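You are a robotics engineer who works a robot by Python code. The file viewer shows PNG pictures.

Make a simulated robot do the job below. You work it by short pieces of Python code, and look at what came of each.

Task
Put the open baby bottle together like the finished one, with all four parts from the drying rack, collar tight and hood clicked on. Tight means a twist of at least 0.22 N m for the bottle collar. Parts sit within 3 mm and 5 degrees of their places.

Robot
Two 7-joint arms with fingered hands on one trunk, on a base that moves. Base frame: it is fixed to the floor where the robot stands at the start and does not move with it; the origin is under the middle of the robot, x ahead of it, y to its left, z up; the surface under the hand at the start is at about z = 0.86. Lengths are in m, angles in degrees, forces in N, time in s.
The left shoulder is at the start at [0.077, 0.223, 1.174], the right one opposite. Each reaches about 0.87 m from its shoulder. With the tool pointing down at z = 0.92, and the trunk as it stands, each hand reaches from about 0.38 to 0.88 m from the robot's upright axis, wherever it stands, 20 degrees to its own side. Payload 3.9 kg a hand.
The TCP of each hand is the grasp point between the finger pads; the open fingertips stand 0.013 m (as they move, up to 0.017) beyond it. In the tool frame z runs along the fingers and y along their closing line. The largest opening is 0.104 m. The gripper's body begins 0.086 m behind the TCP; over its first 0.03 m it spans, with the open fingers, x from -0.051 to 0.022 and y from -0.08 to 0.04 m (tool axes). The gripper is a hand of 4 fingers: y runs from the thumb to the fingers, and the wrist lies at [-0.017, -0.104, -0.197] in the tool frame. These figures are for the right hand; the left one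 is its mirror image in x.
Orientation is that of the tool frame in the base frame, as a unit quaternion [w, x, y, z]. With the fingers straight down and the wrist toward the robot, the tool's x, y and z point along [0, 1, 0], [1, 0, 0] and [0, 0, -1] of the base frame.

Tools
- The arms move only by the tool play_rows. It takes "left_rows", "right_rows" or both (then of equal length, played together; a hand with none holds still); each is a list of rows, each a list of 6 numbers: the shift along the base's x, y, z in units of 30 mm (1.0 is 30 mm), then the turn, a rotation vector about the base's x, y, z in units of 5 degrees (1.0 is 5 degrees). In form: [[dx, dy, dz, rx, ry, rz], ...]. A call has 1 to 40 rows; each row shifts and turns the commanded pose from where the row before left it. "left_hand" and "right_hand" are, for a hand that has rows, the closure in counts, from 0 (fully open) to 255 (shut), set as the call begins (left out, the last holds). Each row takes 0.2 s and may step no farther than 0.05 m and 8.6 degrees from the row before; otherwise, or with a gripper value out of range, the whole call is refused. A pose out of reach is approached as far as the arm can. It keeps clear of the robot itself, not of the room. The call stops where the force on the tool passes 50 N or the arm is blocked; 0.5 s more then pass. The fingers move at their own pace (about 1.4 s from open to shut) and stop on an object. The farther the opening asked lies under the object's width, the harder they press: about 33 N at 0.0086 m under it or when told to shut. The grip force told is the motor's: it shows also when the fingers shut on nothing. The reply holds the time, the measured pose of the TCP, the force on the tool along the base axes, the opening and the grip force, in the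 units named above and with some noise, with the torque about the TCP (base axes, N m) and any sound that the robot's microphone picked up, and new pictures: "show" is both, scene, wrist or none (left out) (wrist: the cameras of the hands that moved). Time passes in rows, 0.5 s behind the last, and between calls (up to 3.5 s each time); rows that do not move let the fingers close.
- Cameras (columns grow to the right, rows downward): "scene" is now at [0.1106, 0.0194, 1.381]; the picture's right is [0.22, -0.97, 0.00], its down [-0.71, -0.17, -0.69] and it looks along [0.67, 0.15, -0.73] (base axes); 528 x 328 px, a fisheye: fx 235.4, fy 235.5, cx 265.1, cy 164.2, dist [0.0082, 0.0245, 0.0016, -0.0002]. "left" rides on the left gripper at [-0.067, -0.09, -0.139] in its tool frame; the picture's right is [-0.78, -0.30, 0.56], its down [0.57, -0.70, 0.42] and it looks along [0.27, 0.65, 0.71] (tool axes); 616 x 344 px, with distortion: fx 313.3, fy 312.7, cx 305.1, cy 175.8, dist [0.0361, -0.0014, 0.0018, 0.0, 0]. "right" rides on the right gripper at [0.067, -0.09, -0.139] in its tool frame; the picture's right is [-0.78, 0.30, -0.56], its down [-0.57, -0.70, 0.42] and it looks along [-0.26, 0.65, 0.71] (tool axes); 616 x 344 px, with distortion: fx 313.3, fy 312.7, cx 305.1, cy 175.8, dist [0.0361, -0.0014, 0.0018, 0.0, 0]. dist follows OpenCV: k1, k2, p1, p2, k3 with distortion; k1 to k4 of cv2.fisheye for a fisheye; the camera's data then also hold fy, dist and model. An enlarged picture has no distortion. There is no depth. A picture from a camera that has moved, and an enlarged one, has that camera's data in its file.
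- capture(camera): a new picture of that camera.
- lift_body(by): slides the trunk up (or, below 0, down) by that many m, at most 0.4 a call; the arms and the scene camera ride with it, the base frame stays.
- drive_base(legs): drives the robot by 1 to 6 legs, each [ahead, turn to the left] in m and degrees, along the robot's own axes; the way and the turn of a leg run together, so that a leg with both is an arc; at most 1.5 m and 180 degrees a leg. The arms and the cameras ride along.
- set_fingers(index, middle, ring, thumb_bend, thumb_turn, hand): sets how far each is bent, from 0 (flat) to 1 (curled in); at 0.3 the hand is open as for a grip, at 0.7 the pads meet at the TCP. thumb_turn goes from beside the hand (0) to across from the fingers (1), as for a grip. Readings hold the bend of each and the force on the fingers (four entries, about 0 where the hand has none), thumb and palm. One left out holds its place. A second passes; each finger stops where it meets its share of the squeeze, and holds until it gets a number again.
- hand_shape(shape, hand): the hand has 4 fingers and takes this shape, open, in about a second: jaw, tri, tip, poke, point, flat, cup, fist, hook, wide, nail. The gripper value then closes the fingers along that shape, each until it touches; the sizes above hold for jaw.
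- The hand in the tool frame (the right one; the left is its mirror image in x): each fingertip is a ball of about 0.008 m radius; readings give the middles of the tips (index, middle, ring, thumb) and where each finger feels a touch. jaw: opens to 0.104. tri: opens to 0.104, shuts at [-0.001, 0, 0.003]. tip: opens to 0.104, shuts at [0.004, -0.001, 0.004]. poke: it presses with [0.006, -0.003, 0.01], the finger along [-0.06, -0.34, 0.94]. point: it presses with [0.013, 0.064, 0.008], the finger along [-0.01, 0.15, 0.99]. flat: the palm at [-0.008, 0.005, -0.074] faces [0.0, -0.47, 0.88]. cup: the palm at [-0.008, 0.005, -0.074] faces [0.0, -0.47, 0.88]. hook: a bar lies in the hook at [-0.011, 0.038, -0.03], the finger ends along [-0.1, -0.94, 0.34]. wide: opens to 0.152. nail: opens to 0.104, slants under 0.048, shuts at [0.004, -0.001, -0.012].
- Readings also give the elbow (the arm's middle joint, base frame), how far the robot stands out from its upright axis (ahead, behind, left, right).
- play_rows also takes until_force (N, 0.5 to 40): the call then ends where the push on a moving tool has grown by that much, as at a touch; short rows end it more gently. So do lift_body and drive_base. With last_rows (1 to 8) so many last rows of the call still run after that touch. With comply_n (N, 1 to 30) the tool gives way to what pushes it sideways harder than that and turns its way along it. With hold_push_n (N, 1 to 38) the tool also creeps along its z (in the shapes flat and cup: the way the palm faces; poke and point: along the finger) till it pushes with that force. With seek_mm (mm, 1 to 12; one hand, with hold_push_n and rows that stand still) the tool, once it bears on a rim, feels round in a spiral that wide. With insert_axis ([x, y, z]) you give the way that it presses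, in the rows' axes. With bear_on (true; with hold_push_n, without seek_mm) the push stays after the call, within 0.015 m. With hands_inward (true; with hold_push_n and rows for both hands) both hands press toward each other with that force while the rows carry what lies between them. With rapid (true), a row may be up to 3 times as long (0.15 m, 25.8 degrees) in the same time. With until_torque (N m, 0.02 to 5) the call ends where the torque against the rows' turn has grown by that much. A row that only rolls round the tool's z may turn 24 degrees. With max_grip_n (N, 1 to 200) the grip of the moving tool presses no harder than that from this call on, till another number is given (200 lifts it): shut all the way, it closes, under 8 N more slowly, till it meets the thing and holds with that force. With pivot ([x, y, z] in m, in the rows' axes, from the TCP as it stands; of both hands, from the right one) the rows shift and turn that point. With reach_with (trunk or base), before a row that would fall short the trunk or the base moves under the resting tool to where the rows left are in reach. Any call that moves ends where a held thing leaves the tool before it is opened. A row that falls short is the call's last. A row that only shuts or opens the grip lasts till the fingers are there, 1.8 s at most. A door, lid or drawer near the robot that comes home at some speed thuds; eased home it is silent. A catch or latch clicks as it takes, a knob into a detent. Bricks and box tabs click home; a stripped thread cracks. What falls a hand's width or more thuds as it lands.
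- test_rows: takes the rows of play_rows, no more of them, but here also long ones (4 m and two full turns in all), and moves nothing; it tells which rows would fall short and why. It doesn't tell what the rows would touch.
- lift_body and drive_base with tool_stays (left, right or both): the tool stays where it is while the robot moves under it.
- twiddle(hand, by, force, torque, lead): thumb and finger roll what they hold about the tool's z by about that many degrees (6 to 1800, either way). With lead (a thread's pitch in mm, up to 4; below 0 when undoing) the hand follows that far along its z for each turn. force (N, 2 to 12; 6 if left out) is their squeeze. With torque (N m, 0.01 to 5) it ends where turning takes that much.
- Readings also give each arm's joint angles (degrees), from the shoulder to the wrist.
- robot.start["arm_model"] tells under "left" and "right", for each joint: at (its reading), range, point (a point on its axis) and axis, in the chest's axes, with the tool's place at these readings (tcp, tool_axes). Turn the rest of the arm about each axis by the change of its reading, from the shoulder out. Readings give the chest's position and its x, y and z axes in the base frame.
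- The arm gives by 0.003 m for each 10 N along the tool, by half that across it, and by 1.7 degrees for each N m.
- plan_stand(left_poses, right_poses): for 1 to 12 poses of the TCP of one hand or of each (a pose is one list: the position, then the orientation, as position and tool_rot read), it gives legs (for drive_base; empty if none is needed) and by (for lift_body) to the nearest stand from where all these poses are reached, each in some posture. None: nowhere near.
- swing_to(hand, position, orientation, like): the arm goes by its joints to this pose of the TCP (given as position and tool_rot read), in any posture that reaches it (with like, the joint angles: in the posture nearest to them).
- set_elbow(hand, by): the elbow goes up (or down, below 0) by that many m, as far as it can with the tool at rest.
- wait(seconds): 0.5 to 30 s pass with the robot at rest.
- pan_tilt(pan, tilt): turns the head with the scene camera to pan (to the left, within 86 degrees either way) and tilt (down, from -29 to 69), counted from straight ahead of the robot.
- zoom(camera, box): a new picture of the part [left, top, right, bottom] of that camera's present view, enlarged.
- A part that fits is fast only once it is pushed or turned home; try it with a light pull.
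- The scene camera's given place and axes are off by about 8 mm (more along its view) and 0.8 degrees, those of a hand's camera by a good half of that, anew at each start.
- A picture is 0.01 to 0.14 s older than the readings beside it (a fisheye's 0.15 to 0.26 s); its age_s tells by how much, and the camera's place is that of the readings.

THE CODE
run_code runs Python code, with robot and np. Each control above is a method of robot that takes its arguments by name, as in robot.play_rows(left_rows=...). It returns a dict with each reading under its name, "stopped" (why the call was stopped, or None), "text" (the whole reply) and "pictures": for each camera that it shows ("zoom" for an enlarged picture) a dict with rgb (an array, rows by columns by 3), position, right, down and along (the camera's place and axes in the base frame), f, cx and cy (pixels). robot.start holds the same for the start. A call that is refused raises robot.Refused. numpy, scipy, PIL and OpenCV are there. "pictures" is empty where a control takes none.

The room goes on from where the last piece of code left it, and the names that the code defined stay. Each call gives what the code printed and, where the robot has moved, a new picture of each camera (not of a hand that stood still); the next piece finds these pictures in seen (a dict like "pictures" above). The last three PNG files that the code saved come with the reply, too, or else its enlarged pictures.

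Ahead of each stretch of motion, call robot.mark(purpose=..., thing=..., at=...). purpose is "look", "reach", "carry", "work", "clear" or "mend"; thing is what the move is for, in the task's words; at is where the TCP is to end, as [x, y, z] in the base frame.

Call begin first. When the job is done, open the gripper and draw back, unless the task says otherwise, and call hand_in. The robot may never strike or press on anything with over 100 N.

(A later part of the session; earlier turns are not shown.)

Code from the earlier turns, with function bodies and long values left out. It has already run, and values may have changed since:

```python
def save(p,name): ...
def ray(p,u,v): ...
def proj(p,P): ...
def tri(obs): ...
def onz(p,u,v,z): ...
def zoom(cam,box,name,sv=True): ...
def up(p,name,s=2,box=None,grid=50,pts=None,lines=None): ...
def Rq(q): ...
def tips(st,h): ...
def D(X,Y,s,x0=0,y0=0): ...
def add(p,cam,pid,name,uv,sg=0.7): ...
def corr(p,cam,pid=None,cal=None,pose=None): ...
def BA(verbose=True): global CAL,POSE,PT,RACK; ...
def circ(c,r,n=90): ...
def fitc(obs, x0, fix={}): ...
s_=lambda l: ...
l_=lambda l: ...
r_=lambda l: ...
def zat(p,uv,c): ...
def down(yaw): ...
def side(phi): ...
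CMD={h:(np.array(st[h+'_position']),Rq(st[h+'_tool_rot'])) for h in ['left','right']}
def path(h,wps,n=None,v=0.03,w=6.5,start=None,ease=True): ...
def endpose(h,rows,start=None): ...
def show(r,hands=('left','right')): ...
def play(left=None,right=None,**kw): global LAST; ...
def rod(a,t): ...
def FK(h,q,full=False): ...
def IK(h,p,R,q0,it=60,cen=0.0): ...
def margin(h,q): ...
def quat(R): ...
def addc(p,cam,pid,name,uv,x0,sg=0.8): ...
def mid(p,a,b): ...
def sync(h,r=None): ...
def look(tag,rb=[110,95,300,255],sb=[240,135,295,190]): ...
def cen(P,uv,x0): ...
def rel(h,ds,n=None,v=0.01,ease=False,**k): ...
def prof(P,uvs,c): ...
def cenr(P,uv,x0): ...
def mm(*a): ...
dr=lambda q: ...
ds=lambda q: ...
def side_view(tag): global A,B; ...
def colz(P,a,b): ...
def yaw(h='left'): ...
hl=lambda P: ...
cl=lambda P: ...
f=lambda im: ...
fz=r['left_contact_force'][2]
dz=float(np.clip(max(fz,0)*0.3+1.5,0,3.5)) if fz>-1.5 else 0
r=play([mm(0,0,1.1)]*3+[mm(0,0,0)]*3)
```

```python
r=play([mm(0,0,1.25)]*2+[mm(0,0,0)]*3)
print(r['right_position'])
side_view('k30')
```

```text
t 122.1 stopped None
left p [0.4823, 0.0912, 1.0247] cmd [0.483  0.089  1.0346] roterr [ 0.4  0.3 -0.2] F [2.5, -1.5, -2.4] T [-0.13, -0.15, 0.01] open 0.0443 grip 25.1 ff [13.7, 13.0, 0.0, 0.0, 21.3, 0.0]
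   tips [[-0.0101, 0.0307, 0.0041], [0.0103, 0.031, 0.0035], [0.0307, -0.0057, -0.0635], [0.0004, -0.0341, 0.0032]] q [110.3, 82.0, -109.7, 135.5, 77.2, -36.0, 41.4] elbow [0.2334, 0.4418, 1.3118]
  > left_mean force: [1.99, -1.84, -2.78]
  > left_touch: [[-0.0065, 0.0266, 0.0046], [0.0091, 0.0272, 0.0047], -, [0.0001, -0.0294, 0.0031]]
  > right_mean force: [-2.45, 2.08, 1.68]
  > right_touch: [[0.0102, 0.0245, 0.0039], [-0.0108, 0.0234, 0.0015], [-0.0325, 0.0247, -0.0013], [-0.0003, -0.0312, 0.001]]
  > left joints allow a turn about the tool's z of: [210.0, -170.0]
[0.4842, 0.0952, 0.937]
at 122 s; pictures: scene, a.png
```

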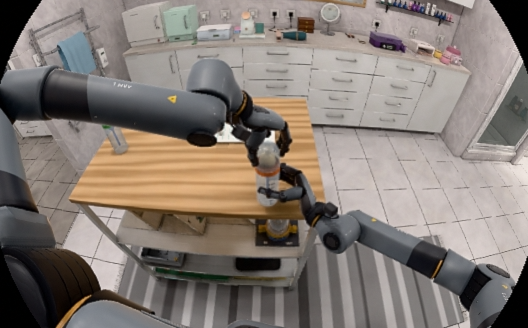

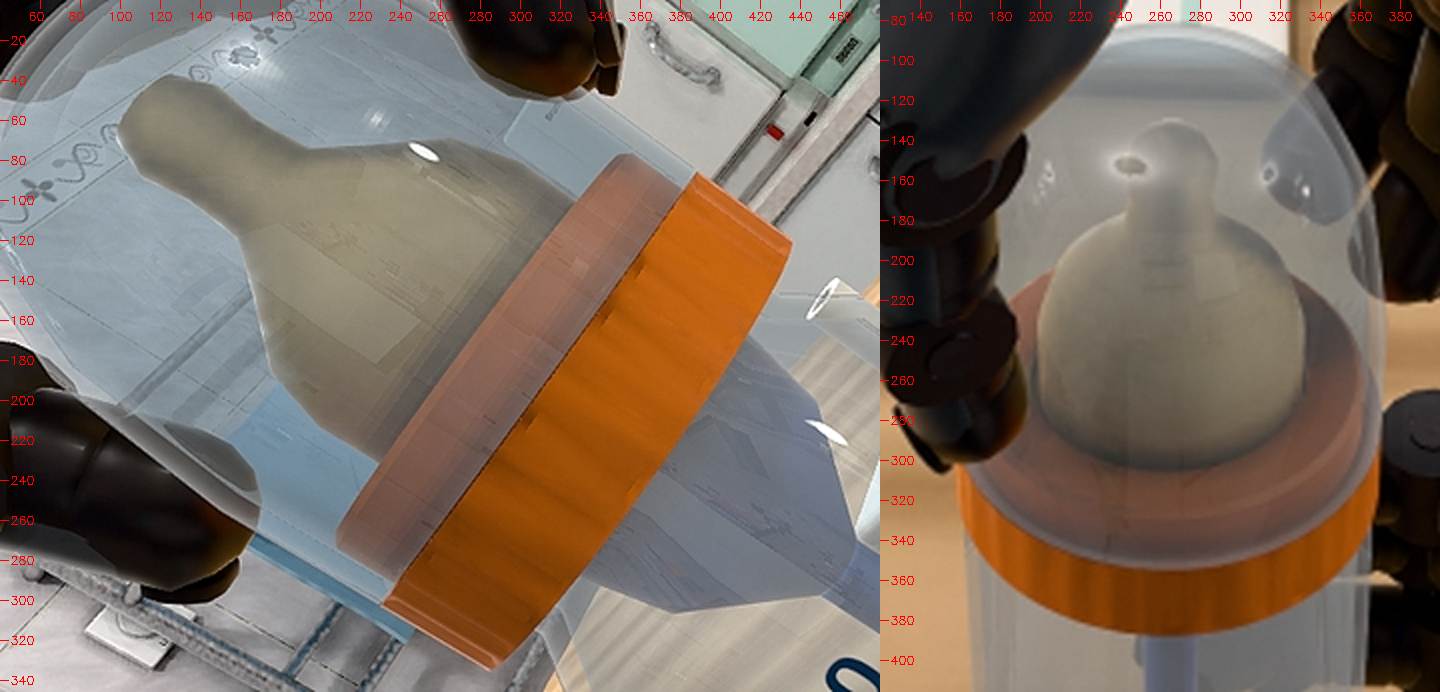

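```python
robot.mark(purpose='clear',thing='hood',at=[0.47,0.28,1.13])
r=play([mm(0,0,-2.5),mm(0,0,-2.5)],[mm(0,0,-.8),mm(0,0,-.8)])
sync('left');p=CMD['left'][0]
ll=[mm(0,0,0)]*4+path('left',[(p+[0,0,0.05],None),(p+[-0.003,0.04,0.09],down(-35)),([0.47,0.28,1.13],down(-15))],v=0.028)
t=robot.test_rows(left_rows=ll)['text'];print(len(ll),t);assert 'every row' in t
r=play(ll,left_hand=40)
show(r,['right'])
```

```text
t 123.0 stopped None
left p [0.4835, 0.0916, 1.0246] cmd [0.483  0.089  1.0296] roterr [ 0.3  0.2 -0.2] F [0.3, -2.0, 3.0] T [-0.11, -0.1, 0.0] open 0.0443 grip 25.3 ff [14.0, 12.7, 0.0, 0.1, 22.7, 0.0]
   tips [[-0.0101, 0.0307, 0.0041], [0.0103, 0.031, 0.0035], [0.0307, -0.0057, -0.0635], [0.0004, -0.0341, 0.0032]] q [109.8, 81.7, -109.8, 135.4, 76.3, -35.7, 41.9] elbow [0.2319, 0.4409, 1.316]
right p [0.4846, 0.0933, 0.9362] cmd [0.4855 0.096  0.9334] roterr [-0.1 -0.8 -1.1] F [-0.1, 0.5, 2.1] T [-0.02, -0.03, -0.02] open 0.0436 grip 24.9 ff [12.3, 8.2, 2.7, 0.0, 23.4, 0.1]
   tips [[0.0094, 0.0298, 0.0039], [-0.0103, 0.0303, 0.0043], [-0.0327, 0.0315, -0.0006], [0.0006, -0.0338, 0.003]] q [36.1, 45.7, -67.5, 96.2, -108.7, -18.4, -107.3] elbow [0.247, -0.3928, 1.0098]
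  > left_touch: [[-0.008, 0.0276, 0.0055], [0.0095, 0.0268, 0.0038], -, [0.0004, -0.029, 0.0029]]
  > right_touch: [[0.0105, 0.0248, 0.0034], [-0.0107, 0.0251, 0.0024], [-0.0319, 0.0254, -0.0008], [-0.0003, -0.0315, 0.001]]
  > left joints allow a turn about the tool's z of: [210.0, -170.0]
  > right joints allow a turn about the tool's z of: [10.0, -140.0]
16 every row is in reach
left fingertips at the last pose, as now bent (base frame): [[0.496, 0.262, 1.121], [0.501, 0.282, 1.121], [0.472, 0.31, 1.189], [0.436, 0.288, 1.122]]
t 128.5 stopped None
left p [0.4694, 0.278, 1.1254] cmd [0.47 0.28 1.13] roterr [-0.4  0.1  0.3] F [-0.3, 0.4, -0.1] T [-0.01, 0.0, 0.02] open 0.0884 grip 0.0 ff [0.1, 0.0, 0.0, 0.0, 0.0, 0.1]
   tips [[-0.0108, 0.0511, 0.0043], [0.0102, 0.0515, 0.0032], [0.0294, -0.0071, -0.0545], [-0.0003, -0.0529, 0.0027]] q [114.7, 113.5, -100.2, 137.2, 92.9, -58.7, 34.1] elbow [0.0895, 0.4953, 1.2832]
  > right_touch: [[0.01, 0.0243, 0.0029], [-0.0111, 0.0252, 0.0026], [-0.0318, 0.0249, -0.0005], [-0.0001, -0.0312, 0.0012]]
  > left joints allow a turn about the tool's z of: [200.0, -150.0]
t 128.5 stopped None
right p [0.4844, 0.0932, 0.9359] cmd [0.4855 0.096  0.9334] roterr [-0.1 -0.7 -1. ] F [-0.7, 0.8, 2.4] T [0.03, -0.04, 0.02] open 0.0438 grip 25.2 ff [12.5, 7.3, 2.6, 0.0, 22.6, 0.1]
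   tips [[0.0094, 0.0298, 0.0039], [-0.0103, 0.0303, 0.0043], [-0.0327, 0.0315, -0.0006], [0.0006, -0.0338, 0.003]] q [36.1, 45.8, -67.6, 96.3, -108.7, -18.5, -107.2] elbow [0.2512, -0.3952, 1.0125]
  > right_touch: [[0.01, 0.0243, 0.0029], [-0.0111, 0.0252, 0.0026], [-0.0318, 0.0249, -0.0005], [-0.0001, -0.0312, 0.0012]]
  > left joints allow a turn about the tool's z of: [200.0, -150.0]
at 129 s; pictures: scene, left
```

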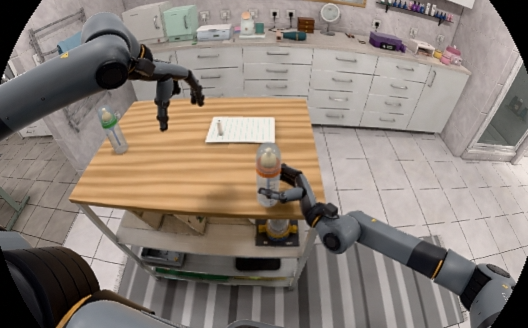

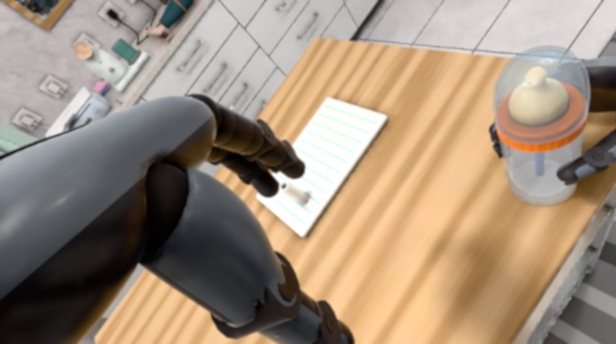

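```python
robot.mark(purpose='clear',thing='baby bottle',at=[0.475,-0.03,0.965])
sync('right');p=CMD['right'][0]
rr=[mm(0,0,0)]*5+path('right',[(p+[0,-0.06,0.005],None),([0.475,-0.03,0.965],None)],v=0.022)
t=robot.test_rows(right_rows=rr)['text'];print(len(rr),t);assert 'every row' in t
r=play(None,rr,right_hand=0)
B=corr(zoom('scene',[228,135,305,212],'end_s',False),'scene','s0')
A=corr(zoom('right',[70,170,310,344],'end_r',False),'right')
F=corr(zoom('scene',[85,98,140,160],'end_f',False),'scene','s0')
bb,e=0,0
up(B,'a',2,grid=20);up(A,'b',2,grid=20);up(F,'c',1,lines=[proj(F,circ([0.5628,0.6702,0.861],.0294))])
```

```text
13 every row is in reach
right fingertips at the last pose, as now bent (base frame): [[0.506, -0.025, 0.974], [0.506, -0.025, 0.954], [0.507, -0.029, 0.933], [0.442, -0.025, 0.964]]
t 132.8 stopped None
right p [0.4749, -0.0276, 0.9641] cmd [ 0.475 -0.03   0.965] roterr [0. 0. 0.] F [-0.5, 0.0, -1.1] T [-0.02, 0.02, -0.01] open 0.1007 grip 0.0 ff [0.1, 0.0, 0.0, 0.1, 0.0, 0.1]
   tips [[0.0117, 0.0586, 0.0035], [-0.0108, 0.0602, 0.0045], [-0.0347, 0.0592, 0.0017], [0.0001, -0.0601, 0.0013]] q [41.0, 70.9, -72.8, 107.5, -118.0, -26.8, -84.9] elbow [0.2209, -0.4713, 1.1084]
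  > right joints allow a turn about the tool's z of: [220.0, -140.0]
at 133 s; pictures: scene, right, a.png, b.png, c.png
```

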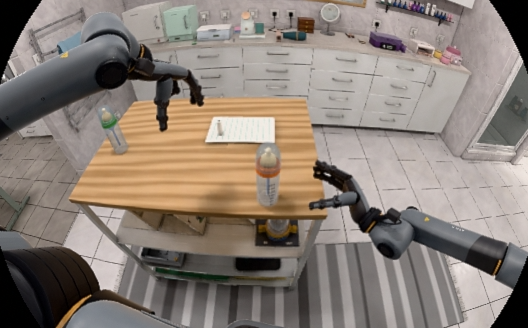

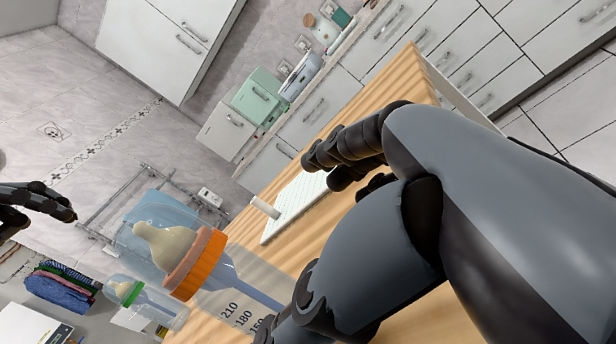

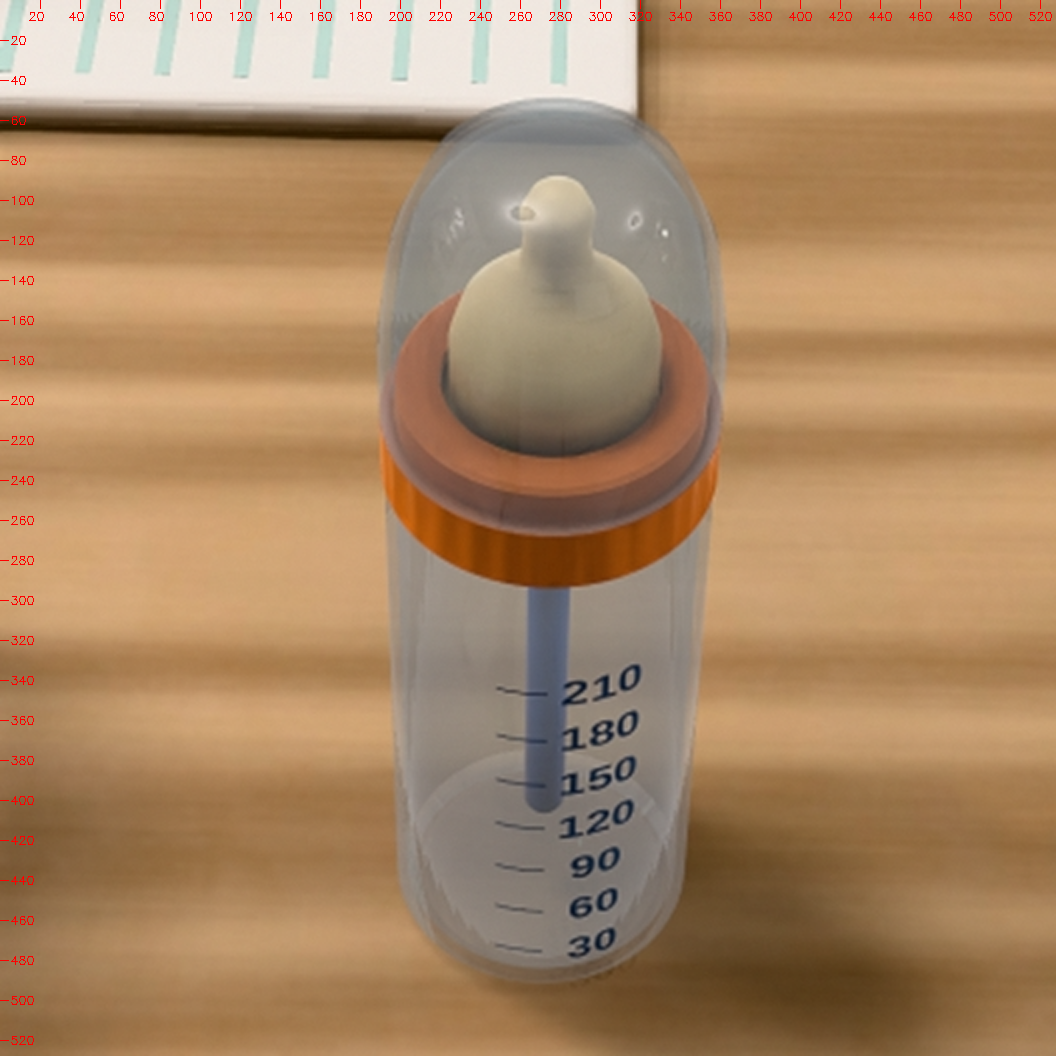

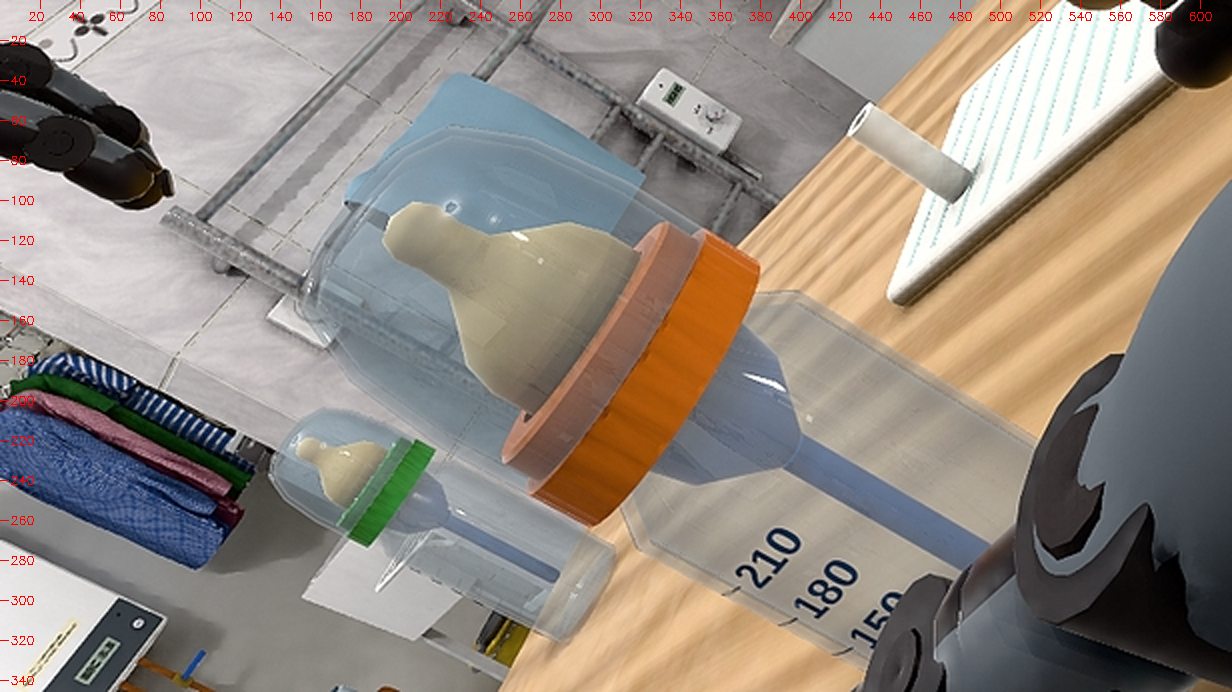

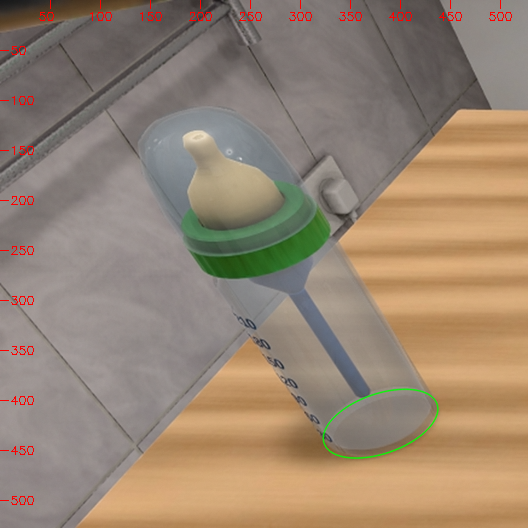

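Request:
hand_in()

```text
Handed in.
```

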